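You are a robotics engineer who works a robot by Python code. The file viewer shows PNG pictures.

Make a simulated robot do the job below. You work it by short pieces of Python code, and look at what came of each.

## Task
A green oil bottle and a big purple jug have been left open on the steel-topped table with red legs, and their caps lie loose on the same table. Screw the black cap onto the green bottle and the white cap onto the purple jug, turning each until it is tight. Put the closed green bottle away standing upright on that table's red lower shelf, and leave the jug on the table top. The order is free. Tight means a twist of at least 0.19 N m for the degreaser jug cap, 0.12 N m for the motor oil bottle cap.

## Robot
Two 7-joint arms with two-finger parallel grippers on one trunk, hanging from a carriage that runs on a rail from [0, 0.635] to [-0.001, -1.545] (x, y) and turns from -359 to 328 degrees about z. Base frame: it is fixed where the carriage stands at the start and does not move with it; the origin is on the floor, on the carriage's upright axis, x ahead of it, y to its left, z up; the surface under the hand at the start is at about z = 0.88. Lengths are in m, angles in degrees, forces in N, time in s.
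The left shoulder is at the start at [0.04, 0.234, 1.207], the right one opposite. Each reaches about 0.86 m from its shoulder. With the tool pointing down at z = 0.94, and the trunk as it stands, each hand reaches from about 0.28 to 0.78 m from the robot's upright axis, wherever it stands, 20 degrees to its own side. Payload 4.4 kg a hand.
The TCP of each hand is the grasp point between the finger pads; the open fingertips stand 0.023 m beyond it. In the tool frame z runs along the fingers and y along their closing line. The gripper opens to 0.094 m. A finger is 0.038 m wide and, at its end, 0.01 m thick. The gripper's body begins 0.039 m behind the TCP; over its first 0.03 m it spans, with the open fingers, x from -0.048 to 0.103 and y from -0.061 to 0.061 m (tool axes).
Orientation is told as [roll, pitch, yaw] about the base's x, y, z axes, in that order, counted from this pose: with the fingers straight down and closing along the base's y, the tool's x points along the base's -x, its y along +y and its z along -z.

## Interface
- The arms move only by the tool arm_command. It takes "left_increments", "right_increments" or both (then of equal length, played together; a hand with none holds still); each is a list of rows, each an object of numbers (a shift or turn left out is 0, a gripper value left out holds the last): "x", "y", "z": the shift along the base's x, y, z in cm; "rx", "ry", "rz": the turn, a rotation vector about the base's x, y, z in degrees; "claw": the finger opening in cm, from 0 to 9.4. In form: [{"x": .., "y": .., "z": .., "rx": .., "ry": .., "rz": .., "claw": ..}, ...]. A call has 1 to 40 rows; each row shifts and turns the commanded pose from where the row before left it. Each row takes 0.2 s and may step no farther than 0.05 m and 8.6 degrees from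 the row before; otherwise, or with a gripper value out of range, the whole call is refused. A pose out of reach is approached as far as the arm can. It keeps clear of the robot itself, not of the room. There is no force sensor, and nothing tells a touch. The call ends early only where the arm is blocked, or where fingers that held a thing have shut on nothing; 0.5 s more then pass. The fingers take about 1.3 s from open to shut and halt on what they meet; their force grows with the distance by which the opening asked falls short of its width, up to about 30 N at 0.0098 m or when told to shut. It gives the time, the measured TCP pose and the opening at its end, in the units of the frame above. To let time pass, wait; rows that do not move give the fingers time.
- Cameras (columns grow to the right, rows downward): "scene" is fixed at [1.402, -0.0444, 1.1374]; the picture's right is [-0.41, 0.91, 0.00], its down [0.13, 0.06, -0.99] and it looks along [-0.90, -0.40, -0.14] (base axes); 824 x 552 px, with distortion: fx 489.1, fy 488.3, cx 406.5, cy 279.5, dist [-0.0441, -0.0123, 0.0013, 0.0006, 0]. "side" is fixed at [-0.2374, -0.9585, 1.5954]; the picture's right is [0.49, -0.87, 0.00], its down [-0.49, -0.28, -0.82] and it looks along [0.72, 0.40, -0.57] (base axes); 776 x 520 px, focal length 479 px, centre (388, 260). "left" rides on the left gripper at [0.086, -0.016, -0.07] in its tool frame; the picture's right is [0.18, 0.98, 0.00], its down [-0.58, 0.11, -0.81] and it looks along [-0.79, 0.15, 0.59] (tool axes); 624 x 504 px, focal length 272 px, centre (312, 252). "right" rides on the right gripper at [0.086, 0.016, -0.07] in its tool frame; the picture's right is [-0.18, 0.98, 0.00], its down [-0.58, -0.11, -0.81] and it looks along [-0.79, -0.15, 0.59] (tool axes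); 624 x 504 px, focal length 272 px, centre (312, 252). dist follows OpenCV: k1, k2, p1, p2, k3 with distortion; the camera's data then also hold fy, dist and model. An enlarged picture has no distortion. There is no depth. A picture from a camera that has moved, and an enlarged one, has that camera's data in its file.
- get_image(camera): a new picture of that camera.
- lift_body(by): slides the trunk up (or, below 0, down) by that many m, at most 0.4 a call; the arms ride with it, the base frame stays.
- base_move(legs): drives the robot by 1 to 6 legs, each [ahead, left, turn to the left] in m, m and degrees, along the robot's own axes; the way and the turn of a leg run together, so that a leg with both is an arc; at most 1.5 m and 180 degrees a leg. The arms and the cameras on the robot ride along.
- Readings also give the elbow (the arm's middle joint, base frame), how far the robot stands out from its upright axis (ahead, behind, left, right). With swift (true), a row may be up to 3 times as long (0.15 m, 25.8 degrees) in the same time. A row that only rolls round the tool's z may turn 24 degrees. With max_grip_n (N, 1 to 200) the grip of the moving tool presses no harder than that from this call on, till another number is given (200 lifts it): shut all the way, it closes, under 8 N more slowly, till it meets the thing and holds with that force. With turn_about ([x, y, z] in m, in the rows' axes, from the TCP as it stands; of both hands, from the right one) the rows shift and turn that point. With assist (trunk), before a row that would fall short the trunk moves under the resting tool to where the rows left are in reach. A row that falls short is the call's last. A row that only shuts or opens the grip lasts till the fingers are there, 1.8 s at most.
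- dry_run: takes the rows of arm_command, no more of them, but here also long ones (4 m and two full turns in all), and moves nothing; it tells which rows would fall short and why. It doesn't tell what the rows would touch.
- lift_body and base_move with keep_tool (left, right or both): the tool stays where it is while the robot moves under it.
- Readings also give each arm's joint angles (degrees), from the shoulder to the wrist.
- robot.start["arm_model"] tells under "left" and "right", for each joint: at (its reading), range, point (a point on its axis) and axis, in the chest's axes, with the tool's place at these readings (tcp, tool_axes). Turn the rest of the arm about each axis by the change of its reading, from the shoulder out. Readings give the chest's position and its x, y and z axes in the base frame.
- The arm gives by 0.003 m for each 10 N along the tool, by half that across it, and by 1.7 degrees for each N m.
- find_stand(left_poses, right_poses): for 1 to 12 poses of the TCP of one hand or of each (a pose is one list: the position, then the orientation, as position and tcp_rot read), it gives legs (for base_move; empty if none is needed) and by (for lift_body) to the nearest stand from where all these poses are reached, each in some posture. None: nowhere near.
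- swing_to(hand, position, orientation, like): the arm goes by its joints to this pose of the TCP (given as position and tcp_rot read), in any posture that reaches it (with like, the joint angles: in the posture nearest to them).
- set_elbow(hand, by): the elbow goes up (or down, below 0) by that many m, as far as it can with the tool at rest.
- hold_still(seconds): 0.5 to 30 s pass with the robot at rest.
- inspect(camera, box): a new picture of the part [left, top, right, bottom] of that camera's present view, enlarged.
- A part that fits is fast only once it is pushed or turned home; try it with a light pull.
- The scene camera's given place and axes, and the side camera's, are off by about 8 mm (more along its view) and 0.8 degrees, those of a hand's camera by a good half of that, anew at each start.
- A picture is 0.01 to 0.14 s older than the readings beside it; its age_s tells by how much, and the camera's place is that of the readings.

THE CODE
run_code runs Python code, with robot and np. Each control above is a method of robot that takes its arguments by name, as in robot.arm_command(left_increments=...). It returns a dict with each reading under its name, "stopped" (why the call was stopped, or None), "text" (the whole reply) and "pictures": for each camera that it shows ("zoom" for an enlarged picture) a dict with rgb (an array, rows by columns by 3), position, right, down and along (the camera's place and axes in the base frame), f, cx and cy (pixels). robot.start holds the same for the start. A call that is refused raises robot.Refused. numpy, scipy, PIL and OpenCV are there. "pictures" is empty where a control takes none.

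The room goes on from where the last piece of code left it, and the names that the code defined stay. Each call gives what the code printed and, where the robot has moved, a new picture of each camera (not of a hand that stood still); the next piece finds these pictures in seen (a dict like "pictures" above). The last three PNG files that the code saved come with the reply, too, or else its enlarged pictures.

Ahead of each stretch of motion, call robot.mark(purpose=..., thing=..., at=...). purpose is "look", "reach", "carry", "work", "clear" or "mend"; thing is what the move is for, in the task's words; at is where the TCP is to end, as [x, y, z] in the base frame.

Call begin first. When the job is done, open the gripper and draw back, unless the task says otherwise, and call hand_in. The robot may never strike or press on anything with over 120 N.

Request:
begin()

```text
The code runs in /workdir/runs/start0.
t: 0.0
left_position: [0.4469, -0.0459, 1.3591]
left_tcp_rot: [-0.1, 0.1, 0.1]
left_opening: 0.0938
left_joint angles: [114.4, 4.9, -69.9, 77.7, 111.3, -115.2, 82.1]
left_elbow: [0.3734, 0.2366, 1.3689]
right_position: [0.2941, -0.4257, 1.3566]
right_tcp_rot: [0.0, 0.0, 0.1]
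right_opening: 0.094
right_joint angles: [12.4, 116.3, 23.8, 111.9, -49.6, 110.5, -147.8]
right_elbow: [0.0319, -0.5649, 1.3876]
trunk travel left (down, up): [-0.344, 0.426]
robot x, y, heading: [0.0003, -0.0015, -0.0]
stands out: [0.495, 0.094, 0.312, 0.647]
chest position: [-0.0001, 0.0006, 1.2076]
chest axes: [[1.0, 0.0, 0.0], [0.0, 1.0, 0.0], [0.0, 0.0, 1.0]]
at 0 s; pictures: scene, right, left, side
```

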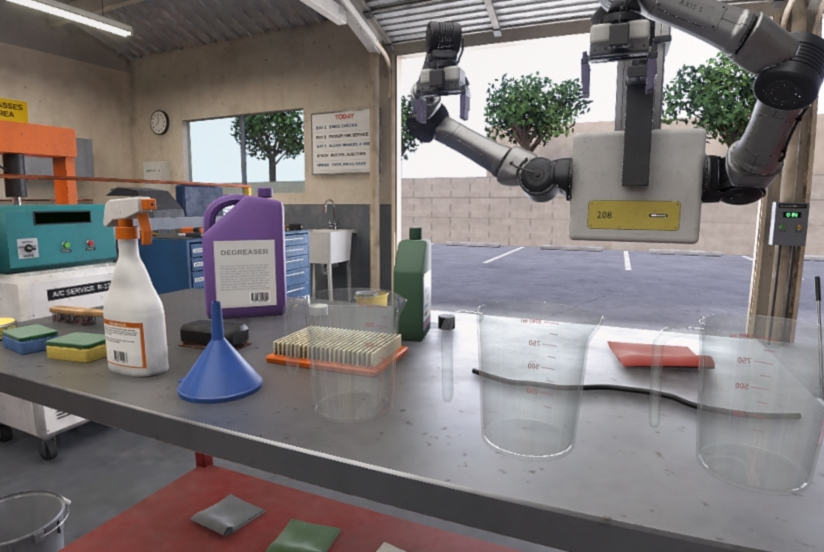

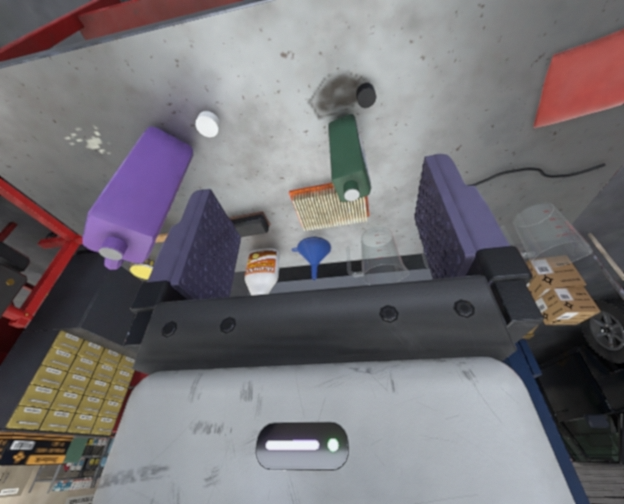

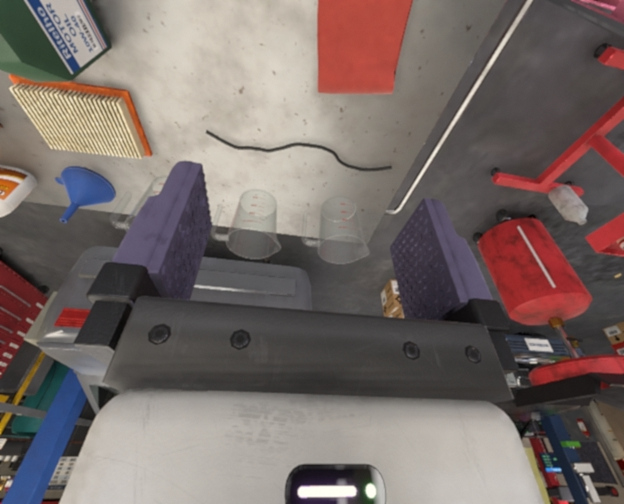

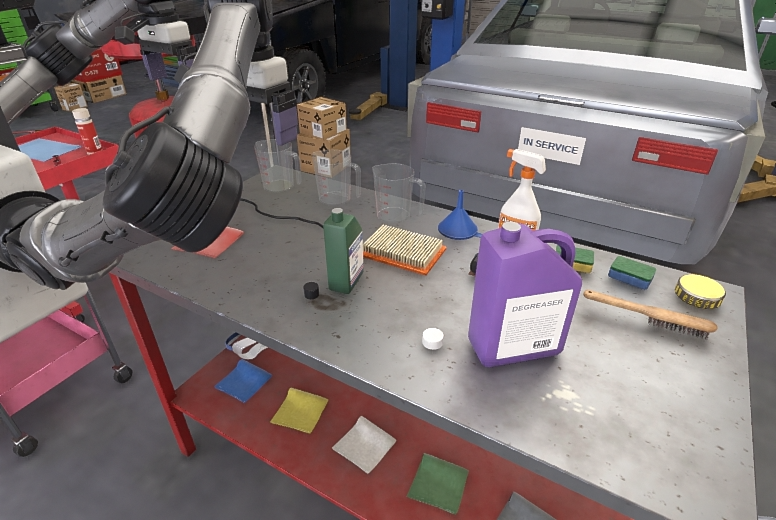

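```python
import json
s=robot.start
print(s.keys())
print(s['text'])
print(json.dumps(s['arm_model'],default=lambda o:np.asarray(o).tolist()))
for k,p in s['pictures'].items():
    print(k,{a:(b if a!='rgb' else b.shape) for a,b in p.items()})
print([m for m in dir(robot) if not m.startswith('_')])
```

```text
dict_keys(['stopped', 'text', 't', 'left_position', 'left_tcp_rot', 'left_opening', 'left_joint angles', 'left_elbow', 'right_position', 'right_tcp_rot', 'right_opening', 'right_joint angles', 'right_elbow', 'trunk travel left (down, up)', 'robot x, y, heading', 'stands out', 'chest position', 'chest axes', 'pictures', 'arm_model'])
t: 0.0
left_position: [0.4469, -0.0459, 1.3591]
left_tcp_rot: [-0.1, 0.1, 0.1]
left_opening: 0.0938
left_joint angles: [114.4, 4.9, -69.9, 77.7, 111.3, -115.2, 82.1]
left_elbow: [0.3734, 0.2366, 1.3689]
right_position: [0.2941, -0.4257, 1.3566]
right_tcp_rot: [0.0, 0.0, 0.1]
right_opening: 0.094
right_joint angles: [12.4, 116.3, 23.8, 111.9, -49.6, 110.5, -147.8]
right_elbow: [0.0319, -0.5649, 1.3876]
trunk travel left (down, up): [-0.344, 0.426]
robot x, y, heading: [0.0003, -0.0015, -0.0]
stands out: [0.495, 0.094, 0.312, 0.647]
chest position: [-0.0001, 0.0006, 1.2076]
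chest axes: [[1.0, 0.0, 0.0], [0.0, 1.0, 0.0], [0.0, 0.0, 1.0]]
{"left": {"at": [114.41, 4.87, -69.92, 77.73, 111.3, -115.17, 82.11], "range": [[-66.0, 170.0], [-23.0, 147.0], [-147.0, 147.0], [2.0, 144.0], [-164.0, 164.0], [-115.0, 115.0], [-172.0, 172.0]], "point": [[0.04, 0.1614, 0.0], [0.04, 0.2344, 0.0], [0.1419, 0.2439, 0.0463], [0.3776, 0.2369, 0.1651], [0.4188, 0.1524, 0.2196], [0.4466, -0.0461, 0.3137], [0.4466, -0.046, 0.2587]], "axis": [[0.0, -1.0, 0.0], [-0.4133, 0.0, 0.9106], [-0.9073, -0.085, -0.4118], [0.4148, -0.342, -0.8432], [-0.1252, 0.8964, -0.4252], [-0.9904, -0.1384, -0.0002], [-0.0002, -0.0001, 1.0]], "slides": [false, false, false, false, false, false, false], "tcp": [0.4466, -0.046, 0.1517], "tool_axes": [[-1.0, -0.0012, -0.0002], [-0.0012, 1.0, 0.0001], [0.0002, 0.0001, -1.0]]}, "right": {"at": [12.44, 116.3, 23.8, 111.86, -49.64, 110.48, -147.77], "range": [[-66.0, 170.0], [-23.0, 147.0], [-147.0, 147.0], [2.0, 144.0], [-164.0, 164.0], [-115.0, 115.0], [-172.0, 172.0]], "point": [[0.04, -0.1614, 0.0], [0.04, -0.2343, 0.0], [0.0293, -0.3351, 0.0486], [0.0297, -0.5645, 0.1793], [0.119, -0.5364, 0.2347], [0.2944, -0.4258, 0.3121], [0.2944, -0.4258, 0.2571]], "axis": [[0.0, -1.0, 0.0], [-0.9765, 0.0, -0.2155], [-0.0955, -0.8965, 0.4327], [-0.5708, 0.4055, 0.714], [0.7924, 0.4997, 0.3498], [-0.5334, 0.8458, 0.0001], [-0.0001, 0.0001, -1.0]], "slides": [false, false, false, false, false, false, false], "tcp": [0.2944, -0.4257, 0.1501], "tool_axes": [[-1.0, -0.0002, 0.0001], [-0.0002, 1.0, 0.0001], [-0.0001, 0.0001, -1.0]]}}
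scene {'position': array([ 1.402 , -0.0444,  1.1374]), 'right': array([-0.4061,  0.9138,  0.    ]), 'down': array([ 0.1318,  0.0586, -0.9895]), 'along': array([-0.9043, -0.4018, -0.1442]), 'f': 489.1, 'cx': 406.5, 'cy': 279.5, 'fy': 488.3, 'dist': array([-0.0441, -0.0123,  0.0013,  0.0006,  0.    ]), 'model': 'radial', 'age_s': 0.116, 'rgb': (552, 824, 3)}
right {'position': array([ 0.2087, -0.4103,  1.4274]), 'right': array([0.1842, 0.9828, 0.0024]), 'down': array([ 0.5811, -0.1109,  0.8062]), 'along': array([ 0.7927, -0.1472, -0.5916]), 'f': 271.8, 'cx': 312.0, 'cy': 252.0, 'age_s': 0.107, 'rgb': (504, 624, 3)}
left {'position': array([ 0.361 , -0.0623,  1.4289]), 'right': array([-1.847e-01,  9.828e-01,  7.000e-04]), 'down': array([0.5811, 0.1086, 0.8065]), 'along': array([ 0.7925,  0.1494, -0.5912]), 'f': 271.8, 'cx': 312.0, 'cy': 252.0, 'age_s': 0.093, 'rgb': (504, 624, 3)}
side {'position': array([-0.2374, -0.9585,  1.5954]), 'right': array([ 0.4898, -0.8718,  0.    ]), 'down': array([-0.4927, -0.2768, -0.825 ]), 'along': array([ 0.7192,  0.4041, -0.5652]), 'f': 478.8, 'cx': 388.0, 'cy': 260.0, 'age_s': 0.12, 'rgb': (520, 776, 3)}
['Refused', 'start']
at 0 s; pictures: none, as the robot has not moved
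```

```python
from PIL import Image, ImageDraw
import cv2
Z={}
def zoom(cam,box,name):
    r=robot.inspect(camera=cam,box=box)
    p=r['pictures']['zoom']; Z[name]=p
    Image.fromarray(p['rgb']).save(name+'.png')
    print(name,{a:(b if a!='rgb' else b.shape) for a,b in p.items()})
    return p
zoom('side',[270,190,420,320],'s_bot')
zoom('side',[400,200,600,380],'s_jug')
zoom('scene',[360,210,500,350],'c_bot')
```

```text
s_bot {'position': array([-0.2374, -0.9585,  1.5954]), 'right': array([ 0.4898, -0.8718,  0.    ]), 'down': array([-0.4927, -0.2768, -0.825 ]), 'along': array([ 0.7192,  0.4041, -0.5652]), 'f': 1915.4, 'cx': 560.0, 'cy': 280.0, 'age_s': 0.12, 'rgb': (520, 776, 3)}
s_jug {'position': array([-0.2374, -0.9585,  1.5954]), 'right': array([ 0.4898, -0.8718,  0.    ]), 'down': array([-0.4927, -0.2768, -0.825 ]), 'along': array([ 0.7192,  0.4041, -0.5652]), 'f': 1383.3, 'cx': 64.4, 'cy': 173.3, 'age_s': 0.12, 'rgb': (520, 776, 3)}
c_bot {'position': array([ 1.402 , -0.0444,  1.1374]), 'right': array([-0.4061,  0.9138,  0.    ]), 'down': array([ 0.1318,  0.0586, -0.9895]), 'along': array([-0.9043, -0.4018, -0.1442]), 'f': 1910.6, 'cx': 319.8, 'cy': 272.8, 'age_s': 0.116, 'rgb': (549, 824, 3)}
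at 0 s; pictures: s_bot.png, s_jug.png, c_bot.png
```

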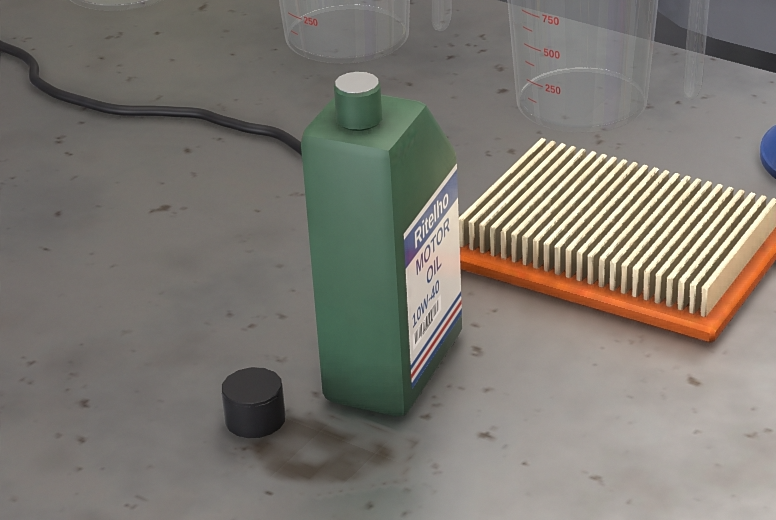

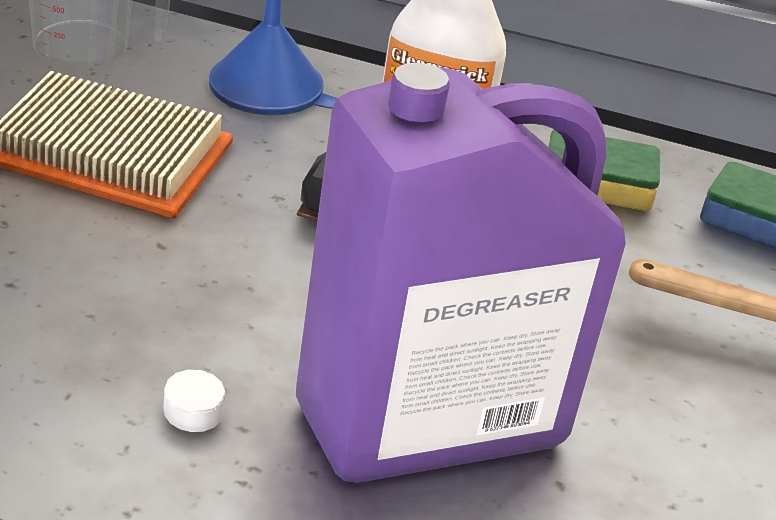

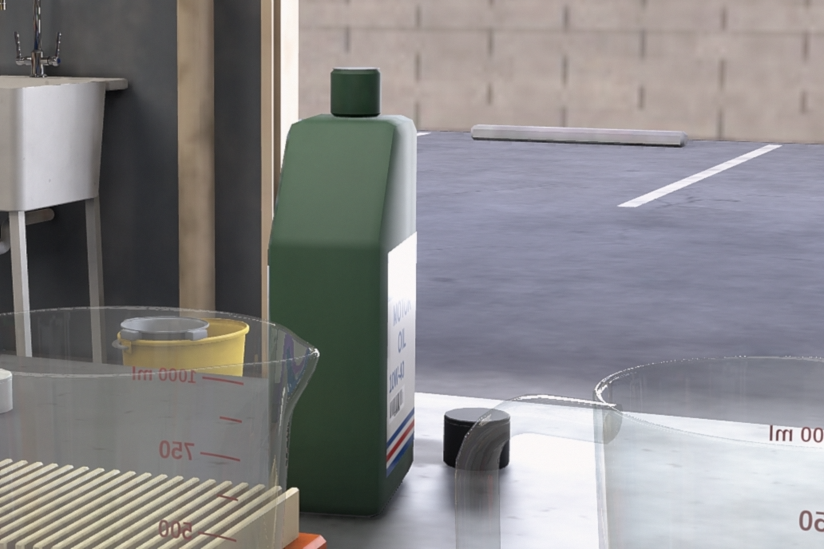

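```python
zoom('scene',[180,175,380,335],'c_jug')
zoom('right',[290,70,430,220],'r_bot')
zoom('right',[60,90,260,290],'r_jug')
```

```text
c_jug {'position': array([ 1.402 , -0.0444,  1.1374]), 'right': array([-0.4061,  0.9138,  0.    ]), 'down': array([ 0.1318,  0.0586, -0.9895]), 'along': array([-0.9043, -0.4018, -0.1442]), 'f': 1654.0, 'cx': 845.2, 'cy': 359.5, 'age_s': 0.116, 'rgb': (549, 824, 3)}
r_bot {'position': array([ 0.2087, -0.4103,  1.4274]), 'right': array([0.1842, 0.9828, 0.0024]), 'down': array([ 0.5811, -0.1109,  0.8062]), 'along': array([ 0.7927, -0.1472, -0.5916]), 'f': 913.3, 'cx': 150.7, 'cy': 611.5, 'age_s': 0.107, 'rgb': (504, 624, 3)}
r_jug {'position': array([ 0.2087, -0.4103,  1.4274]), 'right': array([0.1842, 0.9828, 0.0024]), 'down': array([ 0.5811, -0.1109,  0.8062]), 'along': array([ 0.7927, -0.1472, -0.5916]), 'f': 685.0, 'cx': 695.0, 'cy': 408.2, 'age_s': 0.107, 'rgb': (504, 624, 3)}
at 0 s; pictures: c_jug.png, r_bot.png, r_jug.png
```

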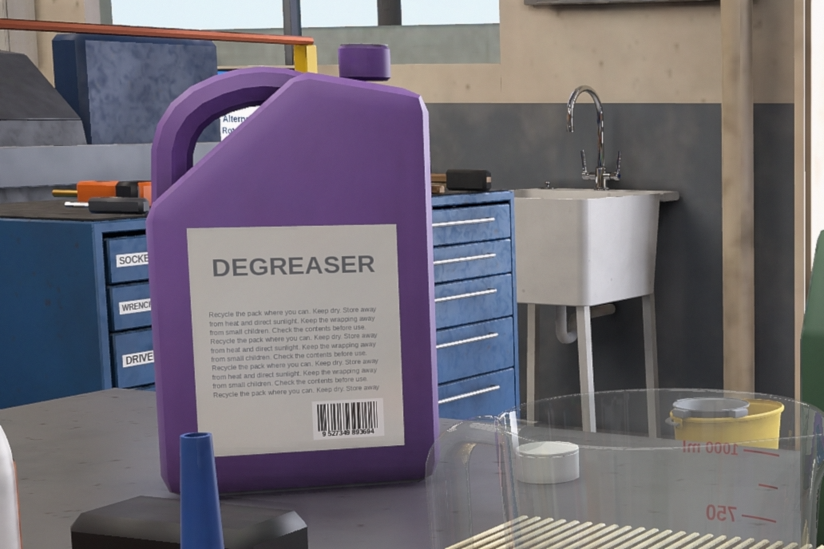

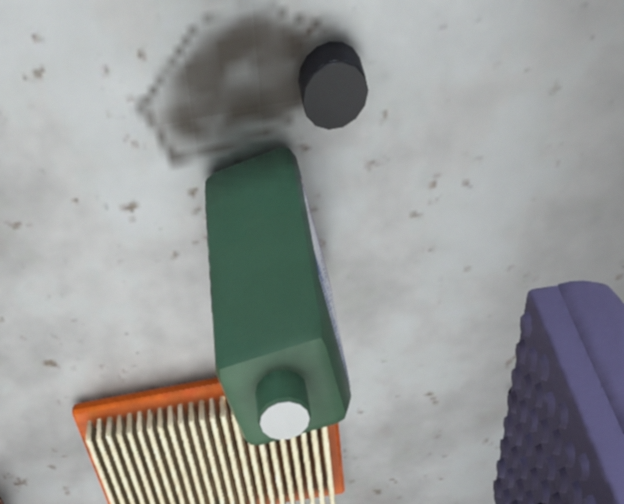

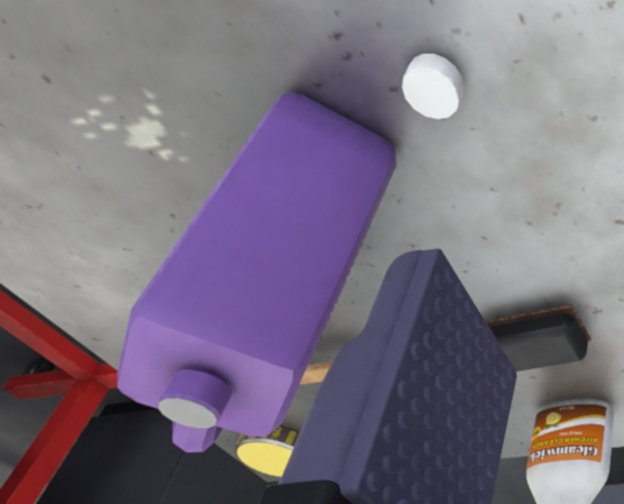

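```python
zoom('side',[90,240,440,480],'s_shelf')
zoom('side',[330,320,776,520],'s_shelf2')
zoom('scene',[0,350,460,552],'c_shelf')
```

```text
s_shelf {'position': array([-0.2374, -0.9585,  1.5954]), 'right': array([ 0.4898, -0.8718,  0.    ]), 'down': array([-0.4927, -0.2768, -0.825 ]), 'along': array([ 0.7192,  0.4041, -0.5652]), 'f': 1037.5, 'cx': 654.5, 'cy': 43.3, 'age_s': 0.12, 'rgb': (520, 776, 3)}
s_shelf2 {'position': array([-0.2374, -0.9585,  1.5954]), 'right': array([ 0.4898, -0.8718,  0.    ]), 'down': array([-0.4927, -0.2768, -0.825 ]), 'along': array([ 0.7192,  0.4041, -0.5652]), 'f': 833.1, 'cx': 100.9, 'cy': 67.6, 'age_s': 0.12, 'rgb': (520, 776, 3)}
c_shelf {'position': array([ 1.402 , -0.0444,  1.1374]), 'right': array([-0.4061,  0.9138,  0.    ]), 'down': array([ 0.1318,  0.0586, -0.9895]), 'along': array([-0.9043, -0.4018, -0.1442]), 'f': 822.6, 'cx': 732.9, 'cy': 38.2, 'age_s': 0.116, 'rgb': (549, 824, 3)}
at 0 s; pictures: s_shelf.png, s_shelf2.png, c_shelf.png
```

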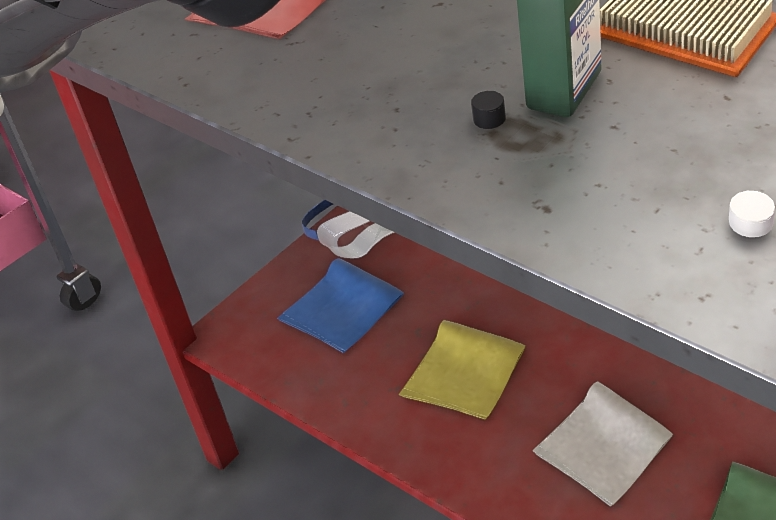

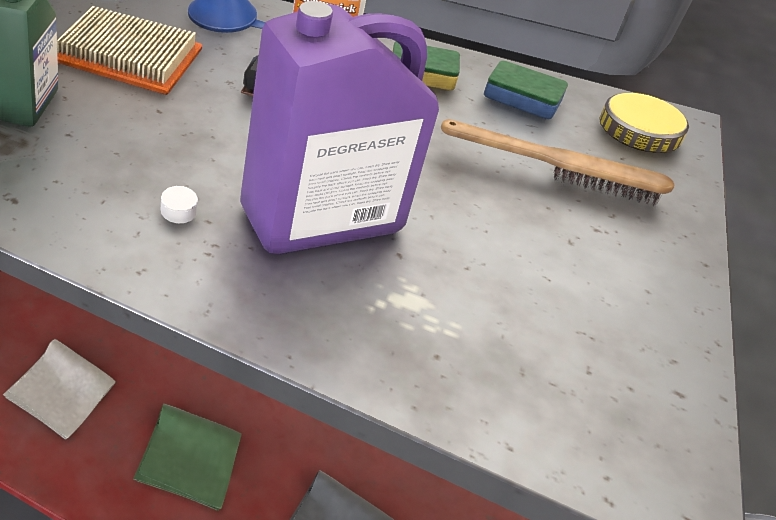

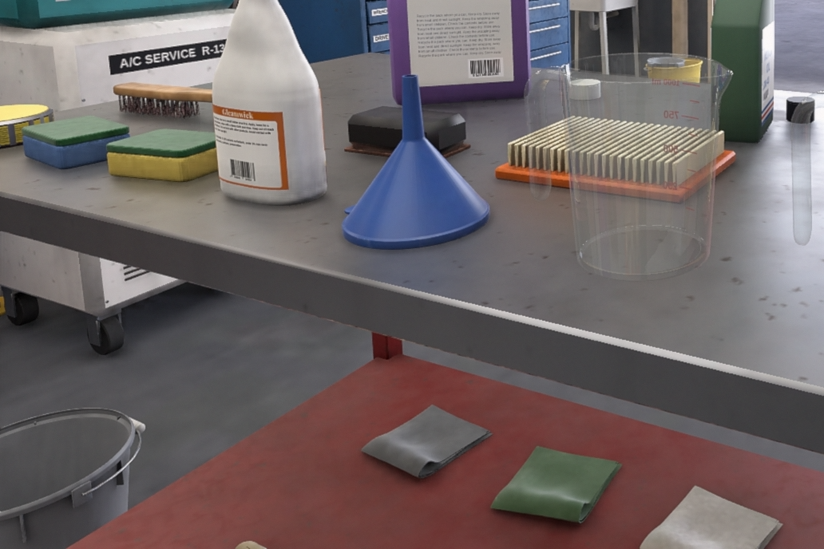

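```python
np.set_printoptions(precision=4,suppress=True,linewidth=160)
for k,p in s['pictures'].items(): Z[k]=p
def ray(p,u,v):
    if isinstance(p,str): p=Z[p]
    if 'dist' in p and p['dist'] is not None:
        K=np.array([[p['f'],0,p['cx']],[0,p.get('fy',p['f']),p['cy']],[0,0,1]])
        x,y=cv2.undistortPoints(np.array([[[u,v]]],float),K,np.array(p['dist']))[0,0]
    else:
        x=(u-p['cx'])/p['f']; y=(v-p['cy'])/p['f']
    d=p['right']*x+p['down']*y+p['along']
    return np.array(p['position']),d/np.linalg.norm(d)
def proj(p,X):
    if isinstance(p,str): p=Z[p]
    X=np.atleast_2d(X)-p['position']
    x=X@p['right']/(X@p['along']); y=X@p['down']/(X@p['along'])
    if 'dist' in p and p['dist'] is not None:
        k1,k2,p1,p2,k3=p['dist']; r2=x*x+y*y; c=1+k1*r2+k2*r2**2+k3*r2**3
        x,y=x*c+2*p1*x*y+p2*(r2+2*x*x), y*c+p1*(r2+2*y*y)+2*p2*x*y
    return np.c_[x*p['f']+p['cx'],y*p.get('fy',p['f'])+p['cy']]
def onz(p,u,v,z):
    o,d=ray(p,u,v); return o+d*(z-o[2])/d[2]
def tri(*obs):
    A=np.zeros((3,3));b=np.zeros(3);R=[ray(*o) for o in obs]
    for o,d in R:
        M=np.eye(3)-np.outer(d,d);A+=M;b+=M@o
    X=np.linalg.solve(A,b)
    return X,np.array([np.linalg.norm(np.cross(X-o,d)) for o,d in R])
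print('bottle neck top',tri(('s_bot',357,82),('c_bot',356,68),('r_bot',285,419)))
print('black cap top',tri(('s_bot',252,385),('c_bot',476,414),('r_bot',334,95)))
print('jug neck top',tri(('s_jug',421,77),('c_jug',364,44),('r_jug',188,412)))
print('white cap top',tri(('s_jug',194,390),('c_jug',548,447),('r_jug',431,91)))
print('funnel top',tri(('side',461,189),('c_jug',196,433),('right',314,279)))
print('gray cloth', tri(('s_shelf2',322,472),('c_shelf',425,477)))
print('green cloth', tri(('s_shelf2',164,404),('c_shelf',583,522)), tri(('s_shelf2',241,432),('c_shelf',492,509)),tri(('s_shelf2',221,509),('c_shelf',539,447)),tri(('s_shelf2',135,478),('c_shelf',621,463)))
print('white cloth',tri(('s_shelf2',66,438),('c_shelf',696,486)),tri(('s_shelf2',4,396),('c_shelf',781,523)))
```

```text
bottle neck top (array([ 0.5143, -0.4097,  1.0969]), array([0.0032, 0.0095, 0.0086]))
black cap top (array([ 0.4537, -0.3645,  0.9138]), array([0.0043, 0.0096, 0.0094]))
jug neck top (array([ 0.4972, -0.7943,  1.1769]), array([0.0049, 0.0114, 0.0067]))
white cap top (array([ 0.4558, -0.6788,  0.9041]), array([0.006 , 0.0131, 0.0102]))
funnel top (array([ 0.9147, -0.5405,  1.0082]), array([0.0033, 0.006 , 0.0068]))
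gray cloth (array([ 0.5708, -0.9097,  0.3188]), array([0.0024, 0.0024]))
green cloth (array([ 0.5549, -0.6407,  0.3217]), array([0.0037, 0.0037])) (array([ 0.5775, -0.7747,  0.3142]), array([0.0063, 0.0063])) (array([ 0.4412, -0.7961,  0.3171]), array([0.0069, 0.0069])) (array([ 0.4201, -0.6592,  0.3164]), array([0.0073, 0.0073]))
white cloth (array([ 0.4226, -0.5303,  0.3195]), array([0.0074, 0.0074])) (array([ 0.4375, -0.3943,  0.3156]), array([0.0058, 0.0058]))
at 0 s; pictures: none, as the robot has not moved
```

```python
zoom('scene',[395,45,495,137],'c_rg')
zoom('scene',[570,15,680,115],'c_lg')
zoom('side',[235,50,325,150],'s_rg')
```

```text
c_rg {'position': array([ 1.402 , -0.0444,  1.1374]), 'right': array([-0.4061,  0.9138,  0.    ]), 'down': array([ 0.1318,  0.0586, -0.9895]), 'along': array([-0.9043, -0.4018, -0.1442]), 'f': 2829.5, 'cx': 186.6, 'cy': 1379.1, 'age_s': 0.116, 'rgb': (549, 824, 3)}
c_lg {'position': array([ 1.402 , -0.0444,  1.1374]), 'right': array([-0.4061,  0.9138,  0.    ]), 'down': array([ 0.1318,  0.0586, -0.9895]), 'along': array([-0.9043, -0.4018, -0.1442]), 'f': 2485.1, 'cx': -727.2, 'cy': 1396.5, 'age_s': 0.116, 'rgb': (549, 824, 3)}
s_rg {'position': array([-0.2374, -0.9585,  1.5954]), 'right': array([ 0.4898, -0.8718,  0.    ]), 'down': array([-0.4927, -0.2768, -0.825 ]), 'along': array([ 0.7192,  0.4041, -0.5652]), 'f': 2490.0, 'cx': 949.6, 'cy': 1092.0, 'age_s': 0.12, 'rgb': (520, 776, 3)}
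at 0 s; pictures: c_rg.png, c_lg.png, s_rg.png
```

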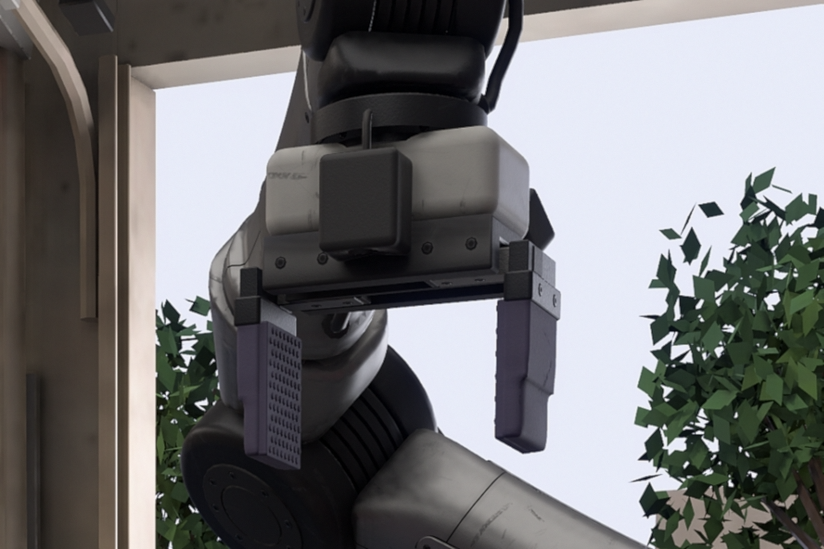

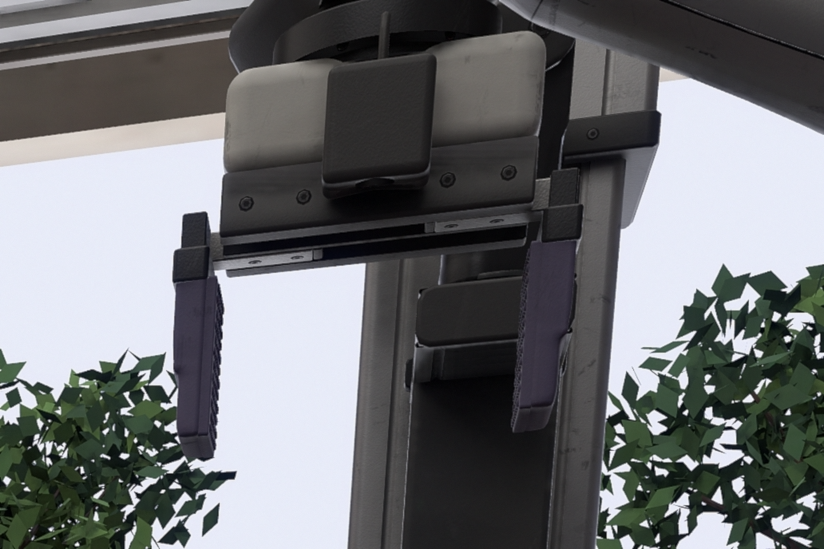

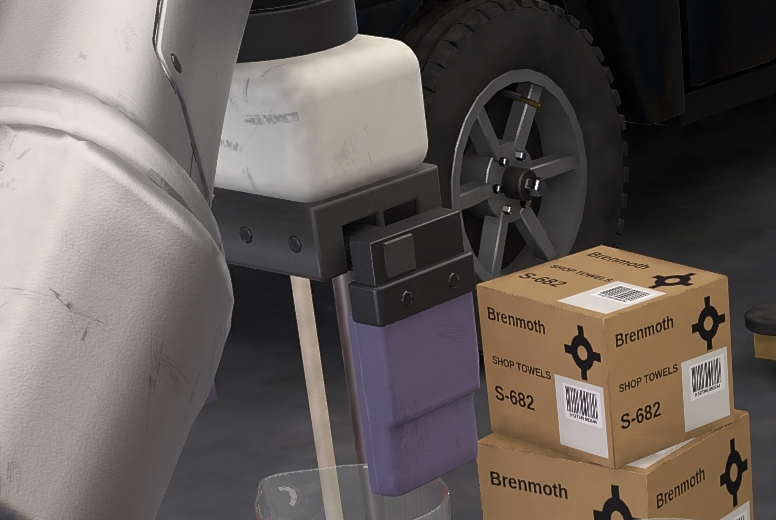

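```python
zoom('side',[125,10,215,100],'s_lg')
zoom('right',[130,130,550,330],'r_f')
zoom('left',[80,130,500,330],'l_f')
```

```text
s_lg {'position': array([-0.2374, -0.9585,  1.5954]), 'right': array([ 0.4898, -0.8718,  0.    ]), 'down': array([-0.4927, -0.2768, -0.825 ]), 'along': array([ 0.7192,  0.4041, -0.5652]), 'f': 2766.7, 'cx': 1647.6, 'cy': 1444.4, 'age_s': 0.12, 'rgb': (520, 776, 3)}
r_f {'position': array([ 0.2087, -0.4103,  1.4274]), 'right': array([0.1842, 0.9828, 0.0024]), 'down': array([ 0.5811, -0.1109,  0.8062]), 'along': array([ 0.7927, -0.1472, -0.5916]), 'f': 403.9, 'cx': 270.4, 'cy': 284.7, 'age_s': 0.107, 'rgb': (504, 624, 3)}
l_f {'position': array([ 0.361 , -0.0623,  1.4289]), 'right': array([-0.1847,  0.9828,  0.0007]), 'down': array([0.5811, 0.1086, 0.8065]), 'along': array([ 0.7925,  0.1494, -0.5912]), 'f': 403.9, 'cx': 344.7, 'cy': 284.7, 'age_s': 0.093, 'rgb': (504, 624, 3)}
at 0 s; pictures: s_lg.png, r_f.png, l_f.png
```

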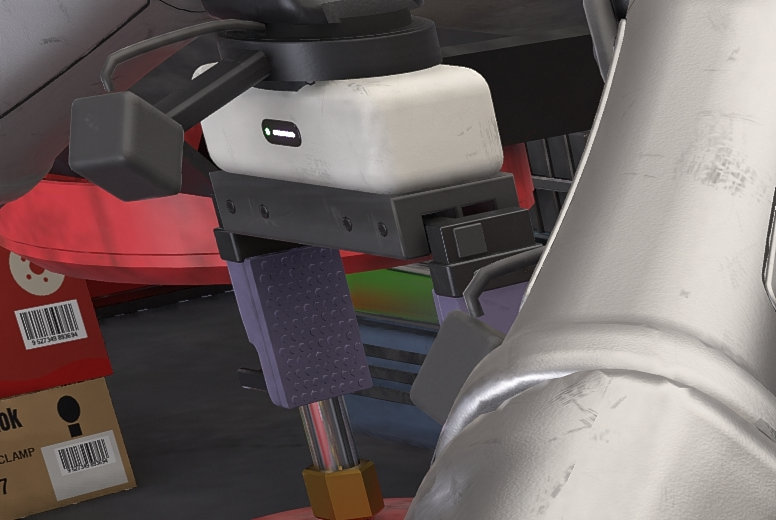

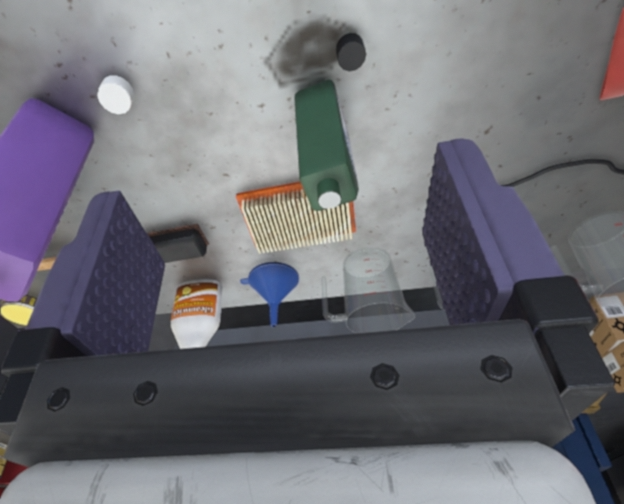

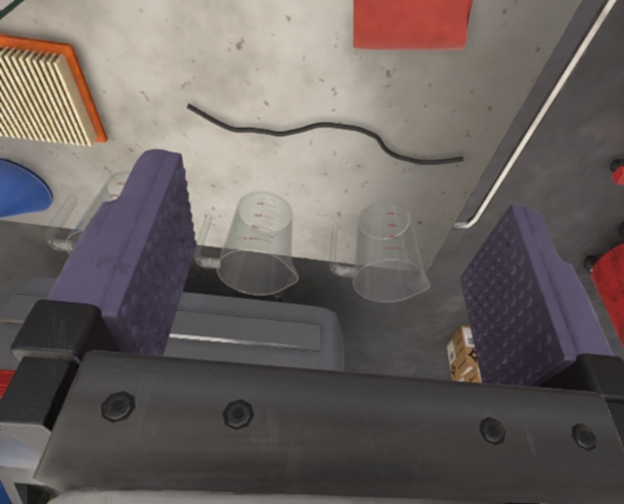

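```python
def mosaic(cam,box,sc,base=None):
    # undistorted high-res virtual picture covering box at scale sc
    W,H={'scene':(824,549),'side':(776,520),'left':(624,504),'right':(624,504)}[cam]
    b=base or Z[cam]
    f=b['f']*sc; cx=(b['cx']-box[0])*sc; cy=(b['cy']-box[1])*sc
    w=int((box[2]-box[0])*sc); h=int((box[3]-box[1])*sc)
    out=np.zeros((h,w,3),np.uint8)
    tw=int(W/sc); th=int(H/sc)
    nx=max(1,int(np.ceil((box[2]-box[0]-tw)/(tw*0.85)))+1); ny=max(1,int(np.ceil((box[3]-box[1]-th)/(th*0.85)))+1)
    for x0 in np.linspace(box[0],max(box[0],box[2]-tw),nx):
        for y0 in np.linspace(box[1],max(box[1],box[3]-th),ny):
            x0=int(min(x0,W-tw)); y0=int(min(y0,H-th))
            p=robot.inspect(camera=cam,box=[x0,y0,x0+tw,y0+th])['pictures']['zoom']
            k=f/p['f']
            M=np.array([[k,0,(cx-.5)-k*(p['cx']-.5)],[0,k,(cy-.5)-k*(p['cy']-.5)]])
            im=cv2.warpAffine(p['rgb'],M,(w,h),flags=cv2.INTER_LINEAR)
            m=cv2.warpAffine(np.full(p['rgb'].shape[:2],255,np.uint8),M,(w,h))==255
            out[m]=im[m]
    return dict(position=p['position'],right=p['right'],down=p['down'],along=p['along'],f=f,cx=cx,cy=cy,rgb=out,cam=cam)
import time
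t0=time.time()
Z['M_side']=mosaic('side',[100,150,776,520],3)
Z['M_right']=mosaic('right',[0,0,624,300],2.5)
Z['M_left']=mosaic('left',[0,0,540,270],2.5)
Z['M_scene']=mosaic('scene',[0,280,824,549],3)
print(time.time()-t0)
def rect(p,z=0.88,x=(0.25,1.1),y=(-1.3,0.3),res=0.001):
    if isinstance(p,str): p=Z[p]
    xs=np.arange(x[1],x[0],-res); ys=np.arange(y[1],y[0],-res)
    X,Y=np.meshgrid(xs,ys,indexing='ij')
    P=np.c_[X.ravel(),Y.ravel(),np.full(X.size,z)]
    uv=proj(p,P)-.5
    uv[(P-p['position'])@p['along']<0.02]=-1
    uv=uv.reshape(X.shape+(2,)).astype(np.float32)
    return cv2.remap(p['rgb'],uv[...,0],uv[...,1],cv2.INTER_LINEAR)
RC={k:rect('M_'+k) for k in ['side','right','left','scene']}
Image.fromarray(RC['side']).save('a.png');Image.fromarray(RC['right']).save('b.png');Image.fromarray(np.vstack([RC['left'],RC['scene']])).save('c.png')
```

```text
46.98927640914917
at 0 s; pictures: a.png, b.png, c.png
```

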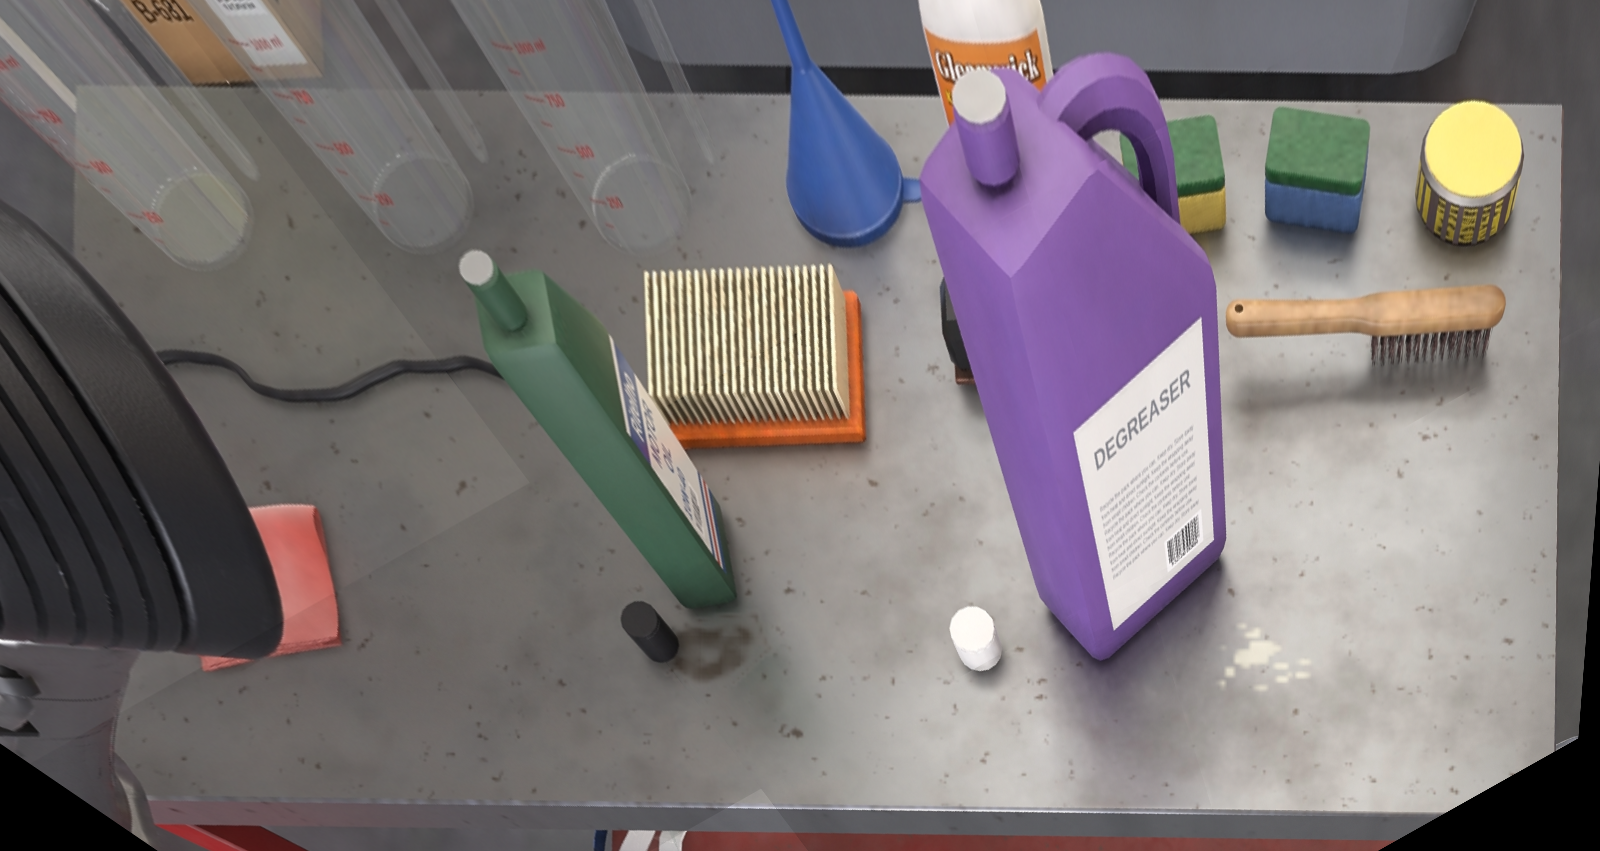

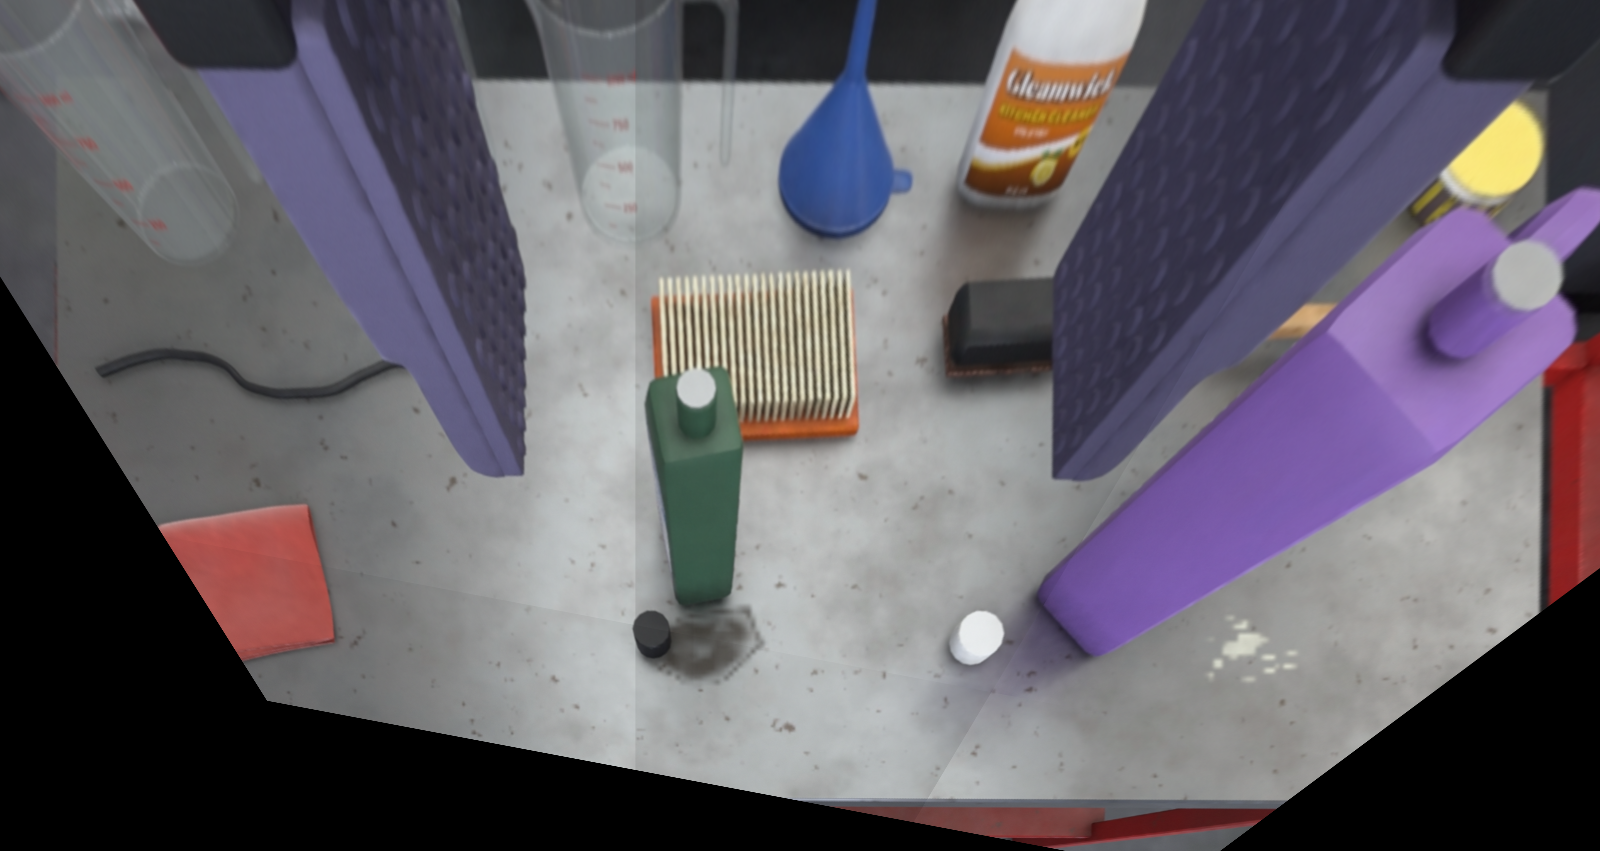

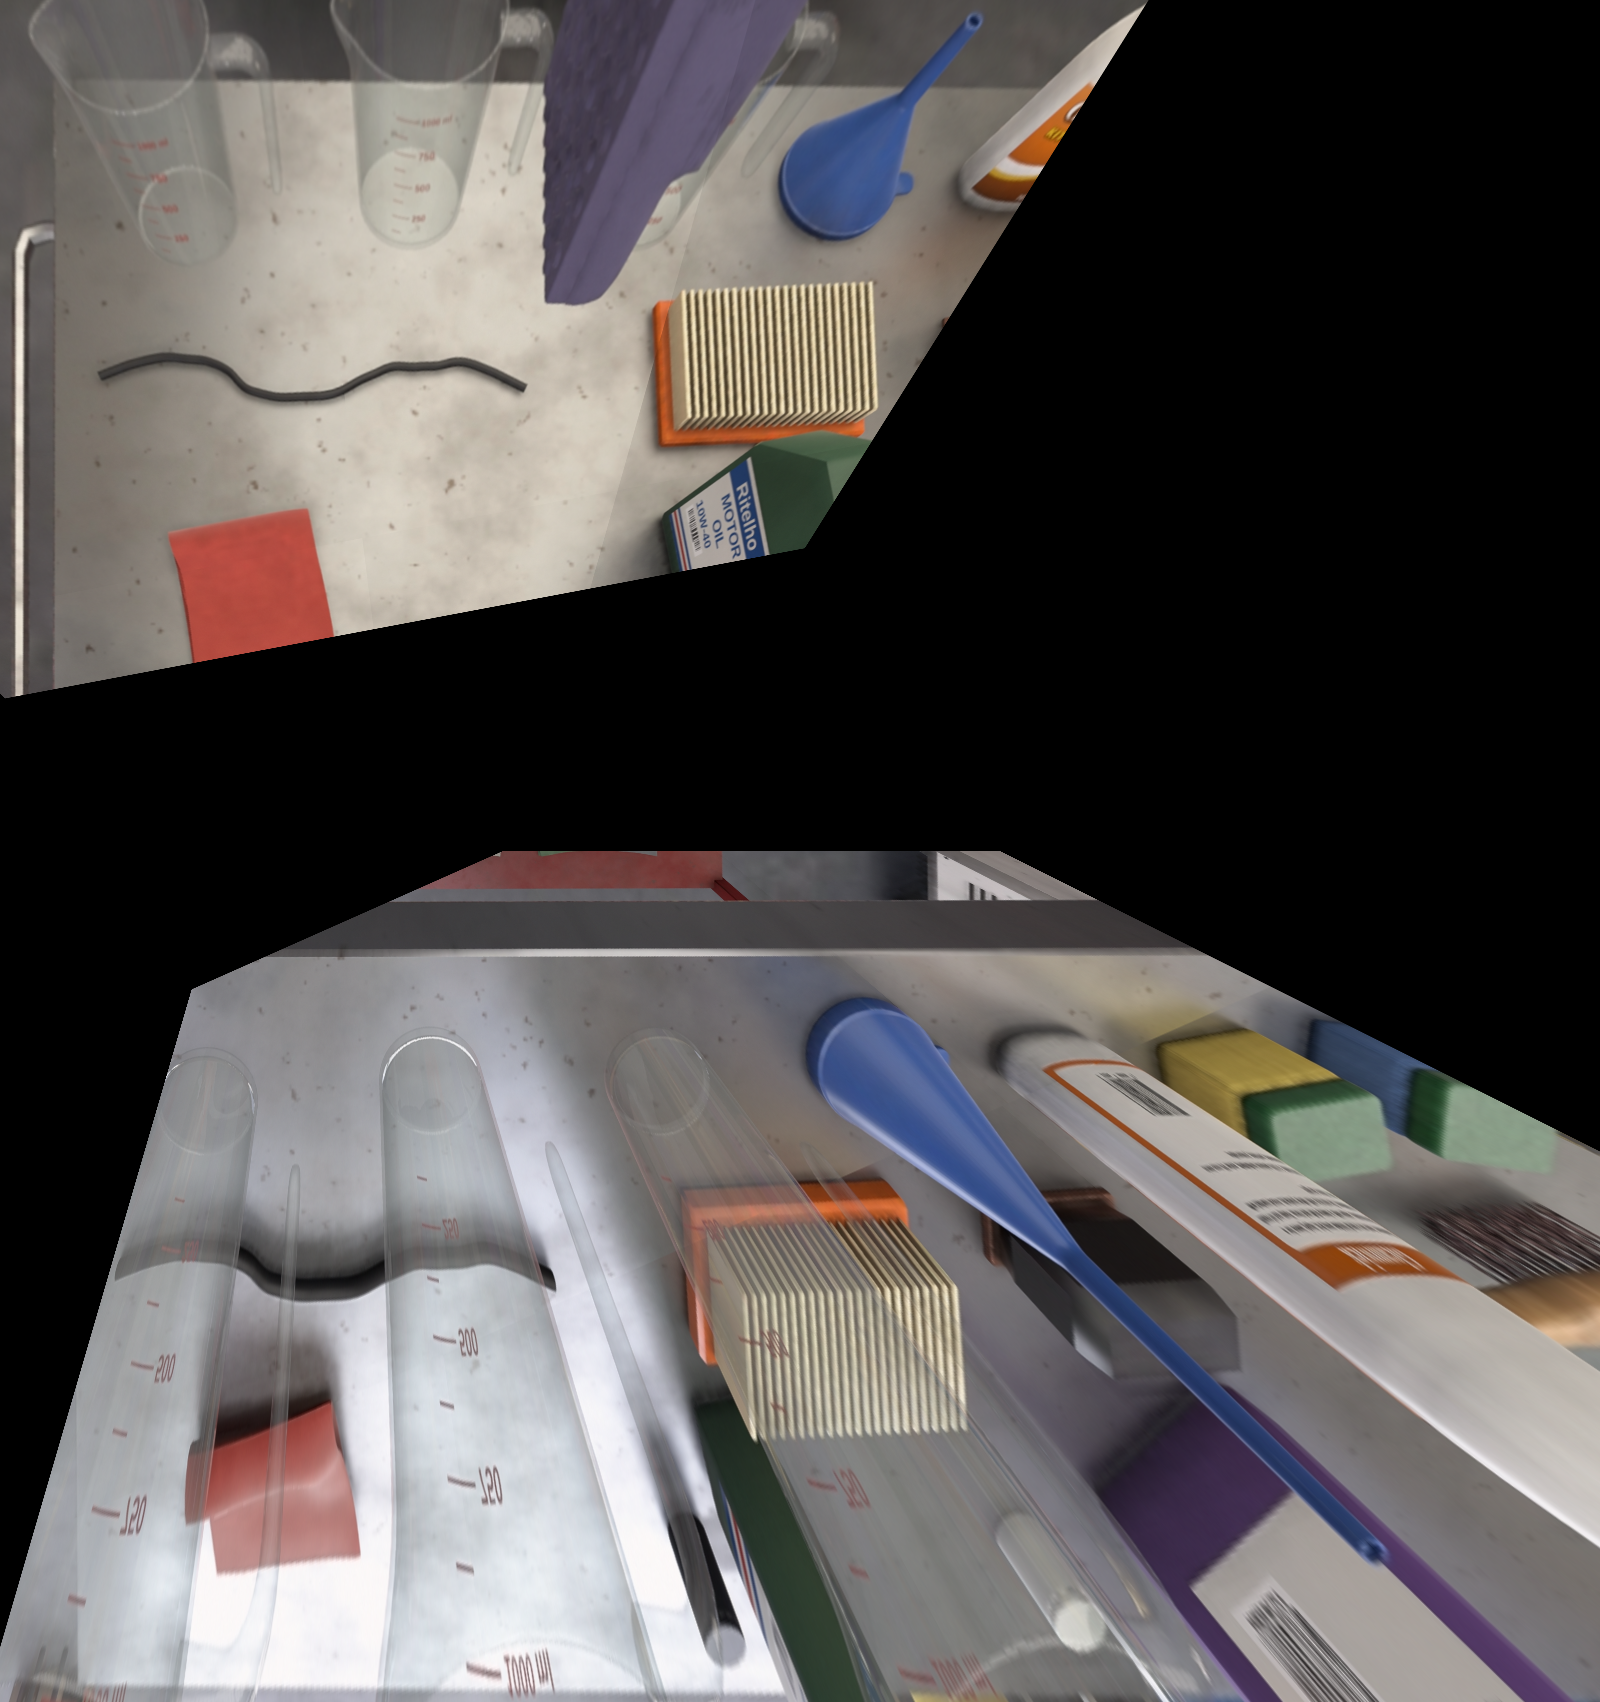

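```python
from scipy.spatial.transform import Rotation as Rot, Slerp
from scipy.optimize import least_squares
R0=np.diag([-1.,1,-1])
def rpy2R(r): return Rot.from_euler('xyz',r,degrees=True).as_matrix()@R0
def R2rpy(R): return Rot.from_matrix(R@R0).as_euler('xyz',degrees=True)
for k in Z:
    Z[k]['cam']={'s':'side','c':'scene','r':'right','l':'left'}[k[0]] if (k[1]=='_' and k[0]!='M') else (k[2:] if k[0]=='M' else k)
CAMS=['scene','side','left','right']
corr={c:np.zeros(6) for c in CAMS}
def C(p,cr=None):
    if isinstance(p,str): p=Z[p]
    c=(cr or corr)[p['cam']]
    A=np.c_[p['right'],p['down'],p['along']]
    B=A@Rot.from_rotvec(c[3:]).as_matrix()
    q=dict(p); q['position']=p['position']+A@c[:3]; q['right'],q['down'],q['along']=B.T
    return q
def hp(im):
    g=np.log(cv2.cvtColor(im,cv2.COLOR_RGB2GRAY).astype(np.float32)+5)
    return cv2.GaussianBlur(g,(0,0),1.5)-cv2.GaussianBlur(g,(0,0),6)
def tmask(im):
    hsv=cv2.cvtColor(cv2.GaussianBlur(im,(0,0),3),cv2.COLOR_RGB2HSV)
    m=((hsv[...,1]<40)&(hsv[...,2]>75)).astype(np.uint8)
    m[:100]=0;m[790:]=0;m[:,:90]=0;m[:,1530:]=0
    return cv2.erode(m,np.ones((15,15),np.uint8))
def match(a,b,z=0.88,w=30,sr=35,thr=0.6,step=40):
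    pa,pb=C(a),C(b)
    A,B=rect(pa,z),rect(pb,z); ha,hb=hp(A),hp(B); ma,mb=tmask(A),tmask(B)
    out=[]
    for i in range(w+sr,A.shape[0]-w-sr,step):
        for j in range(w+sr,A.shape[1]-w-sr,step):
            if ma[i-w:i+w+1,j-w:j+w+1].min()==0: continue
            r=cv2.matchTemplate(hb[i-w-sr:i+w+sr+1,j-w-sr:j+w+sr+1],ha[i-w:i+w+1,j-w:j+w+1],cv2.TM_CCOEFF_NORMED)
            _,mx,_,(u,v)=cv2.minMaxLoc(r)
            if mx<thr or min(u,v)==0 or max(u,v)==2*sr: continue
            i2,j2=i+v-sr,j+u-sr
            if mb[i2-w:i2+w+1,j2-w:j2+w+1].min()==0: continue
            du=.5*(r[v,u-1]-r[v,u+1])/(r[v,u-1]-2*mx+r[v,u+1]); dv=.5*(r[v-1,u]-r[v+1,u])/(r[v-1,u]-2*mx+r[v+1,u])
            out.append((i,j,i2+dv,j2+du,mx))
    out=np.array(out)
    if len(out)<6: return []
    H,inl=cv2.findHomography(out[:,:2].copy(),out[:,2:4].copy(),cv2.RANSAC,1.0)
    out=out[inl.ravel()>0]
    W=lambda i,j:[1.1-i*.001,0.3-j*.001,z]
    return [(a,proj(pa,W(*o[:2]))[0],b,proj(pb,W(*o[2:4]))[0]) for o in out]
PM=[]
for a,b in [('M_right','M_side'),('M_left','M_side'),('M_left','M_right'),('M_left','M_scene'),('M_right','M_scene')]:
    m=match(a,b,w=24); print(a,b,len(m)); 
    if len(m)>=8: PM.append(m)
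zoom('right',[170,170,270,250],'r_f1');zoom('right',[390,140,500,230],'r_f2');zoom('left',[140,150,250,240],'l_f1');zoom('left',[370,180,470,260],'l_f2')
Image.fromarray(np.vstack([np.hstack([Z['r_f1']['rgb'],Z['r_f2']['rgb']]),np.hstack([Z['l_f1']['rgb'],Z['l_f2']['rgb']])])).save('a.png')
```

```text
M_right M_side 91
M_left M_side 13
M_left M_right 22
M_left M_scene 8
M_right M_scene 4
r_f1 {'position': array([ 0.2087, -0.4103,  1.4274]), 'right': array([0.1842, 0.9828, 0.0024]), 'down': array([ 0.5811, -0.1109,  0.8062]), 'along': array([ 0.7927, -0.1472, -0.5916]), 'f': 1696.2, 'cx': 886.1, 'cy': 514.1, 'age_s': 0.107, 'rgb': (504, 624, 3)}
r_f2 {'position': array([ 0.2087, -0.4103,  1.4274]), 'right': array([0.1842, 0.9828, 0.0024]), 'down': array([ 0.5811, -0.1109,  0.8062]), 'along': array([ 0.7927, -0.1472, -0.5916]), 'f': 1522.2, 'cx': -432.8, 'cy': 627.2, 'age_s': 0.107, 'rgb': (504, 624, 3)}
l_f1 {'position': array([ 0.361 , -0.0623,  1.4289]), 'right': array([-0.1847,  0.9828,  0.0007]), 'down': array([0.5811, 0.1086, 0.8065]), 'along': array([ 0.7925,  0.1494, -0.5912]), 'f': 1522.2, 'cx': 967.2, 'cy': 571.2, 'age_s': 0.093, 'rgb': (504, 624, 3)}
l_f2 {'position': array([ 0.361 , -0.0623,  1.4289]), 'right': array([-0.1847,  0.9828,  0.0007]), 'down': array([0.5811, 0.1086, 0.8065]), 'along': array([ 0.7925,  0.1494, -0.5912]), 'f': 1696.2, 'cx': -361.9, 'cy': 451.7, 'age_s': 0.093, 'rgb': (504, 624, 3)}
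at 0 s; pictures: l_f1.png, l_f2.png, a.png
```

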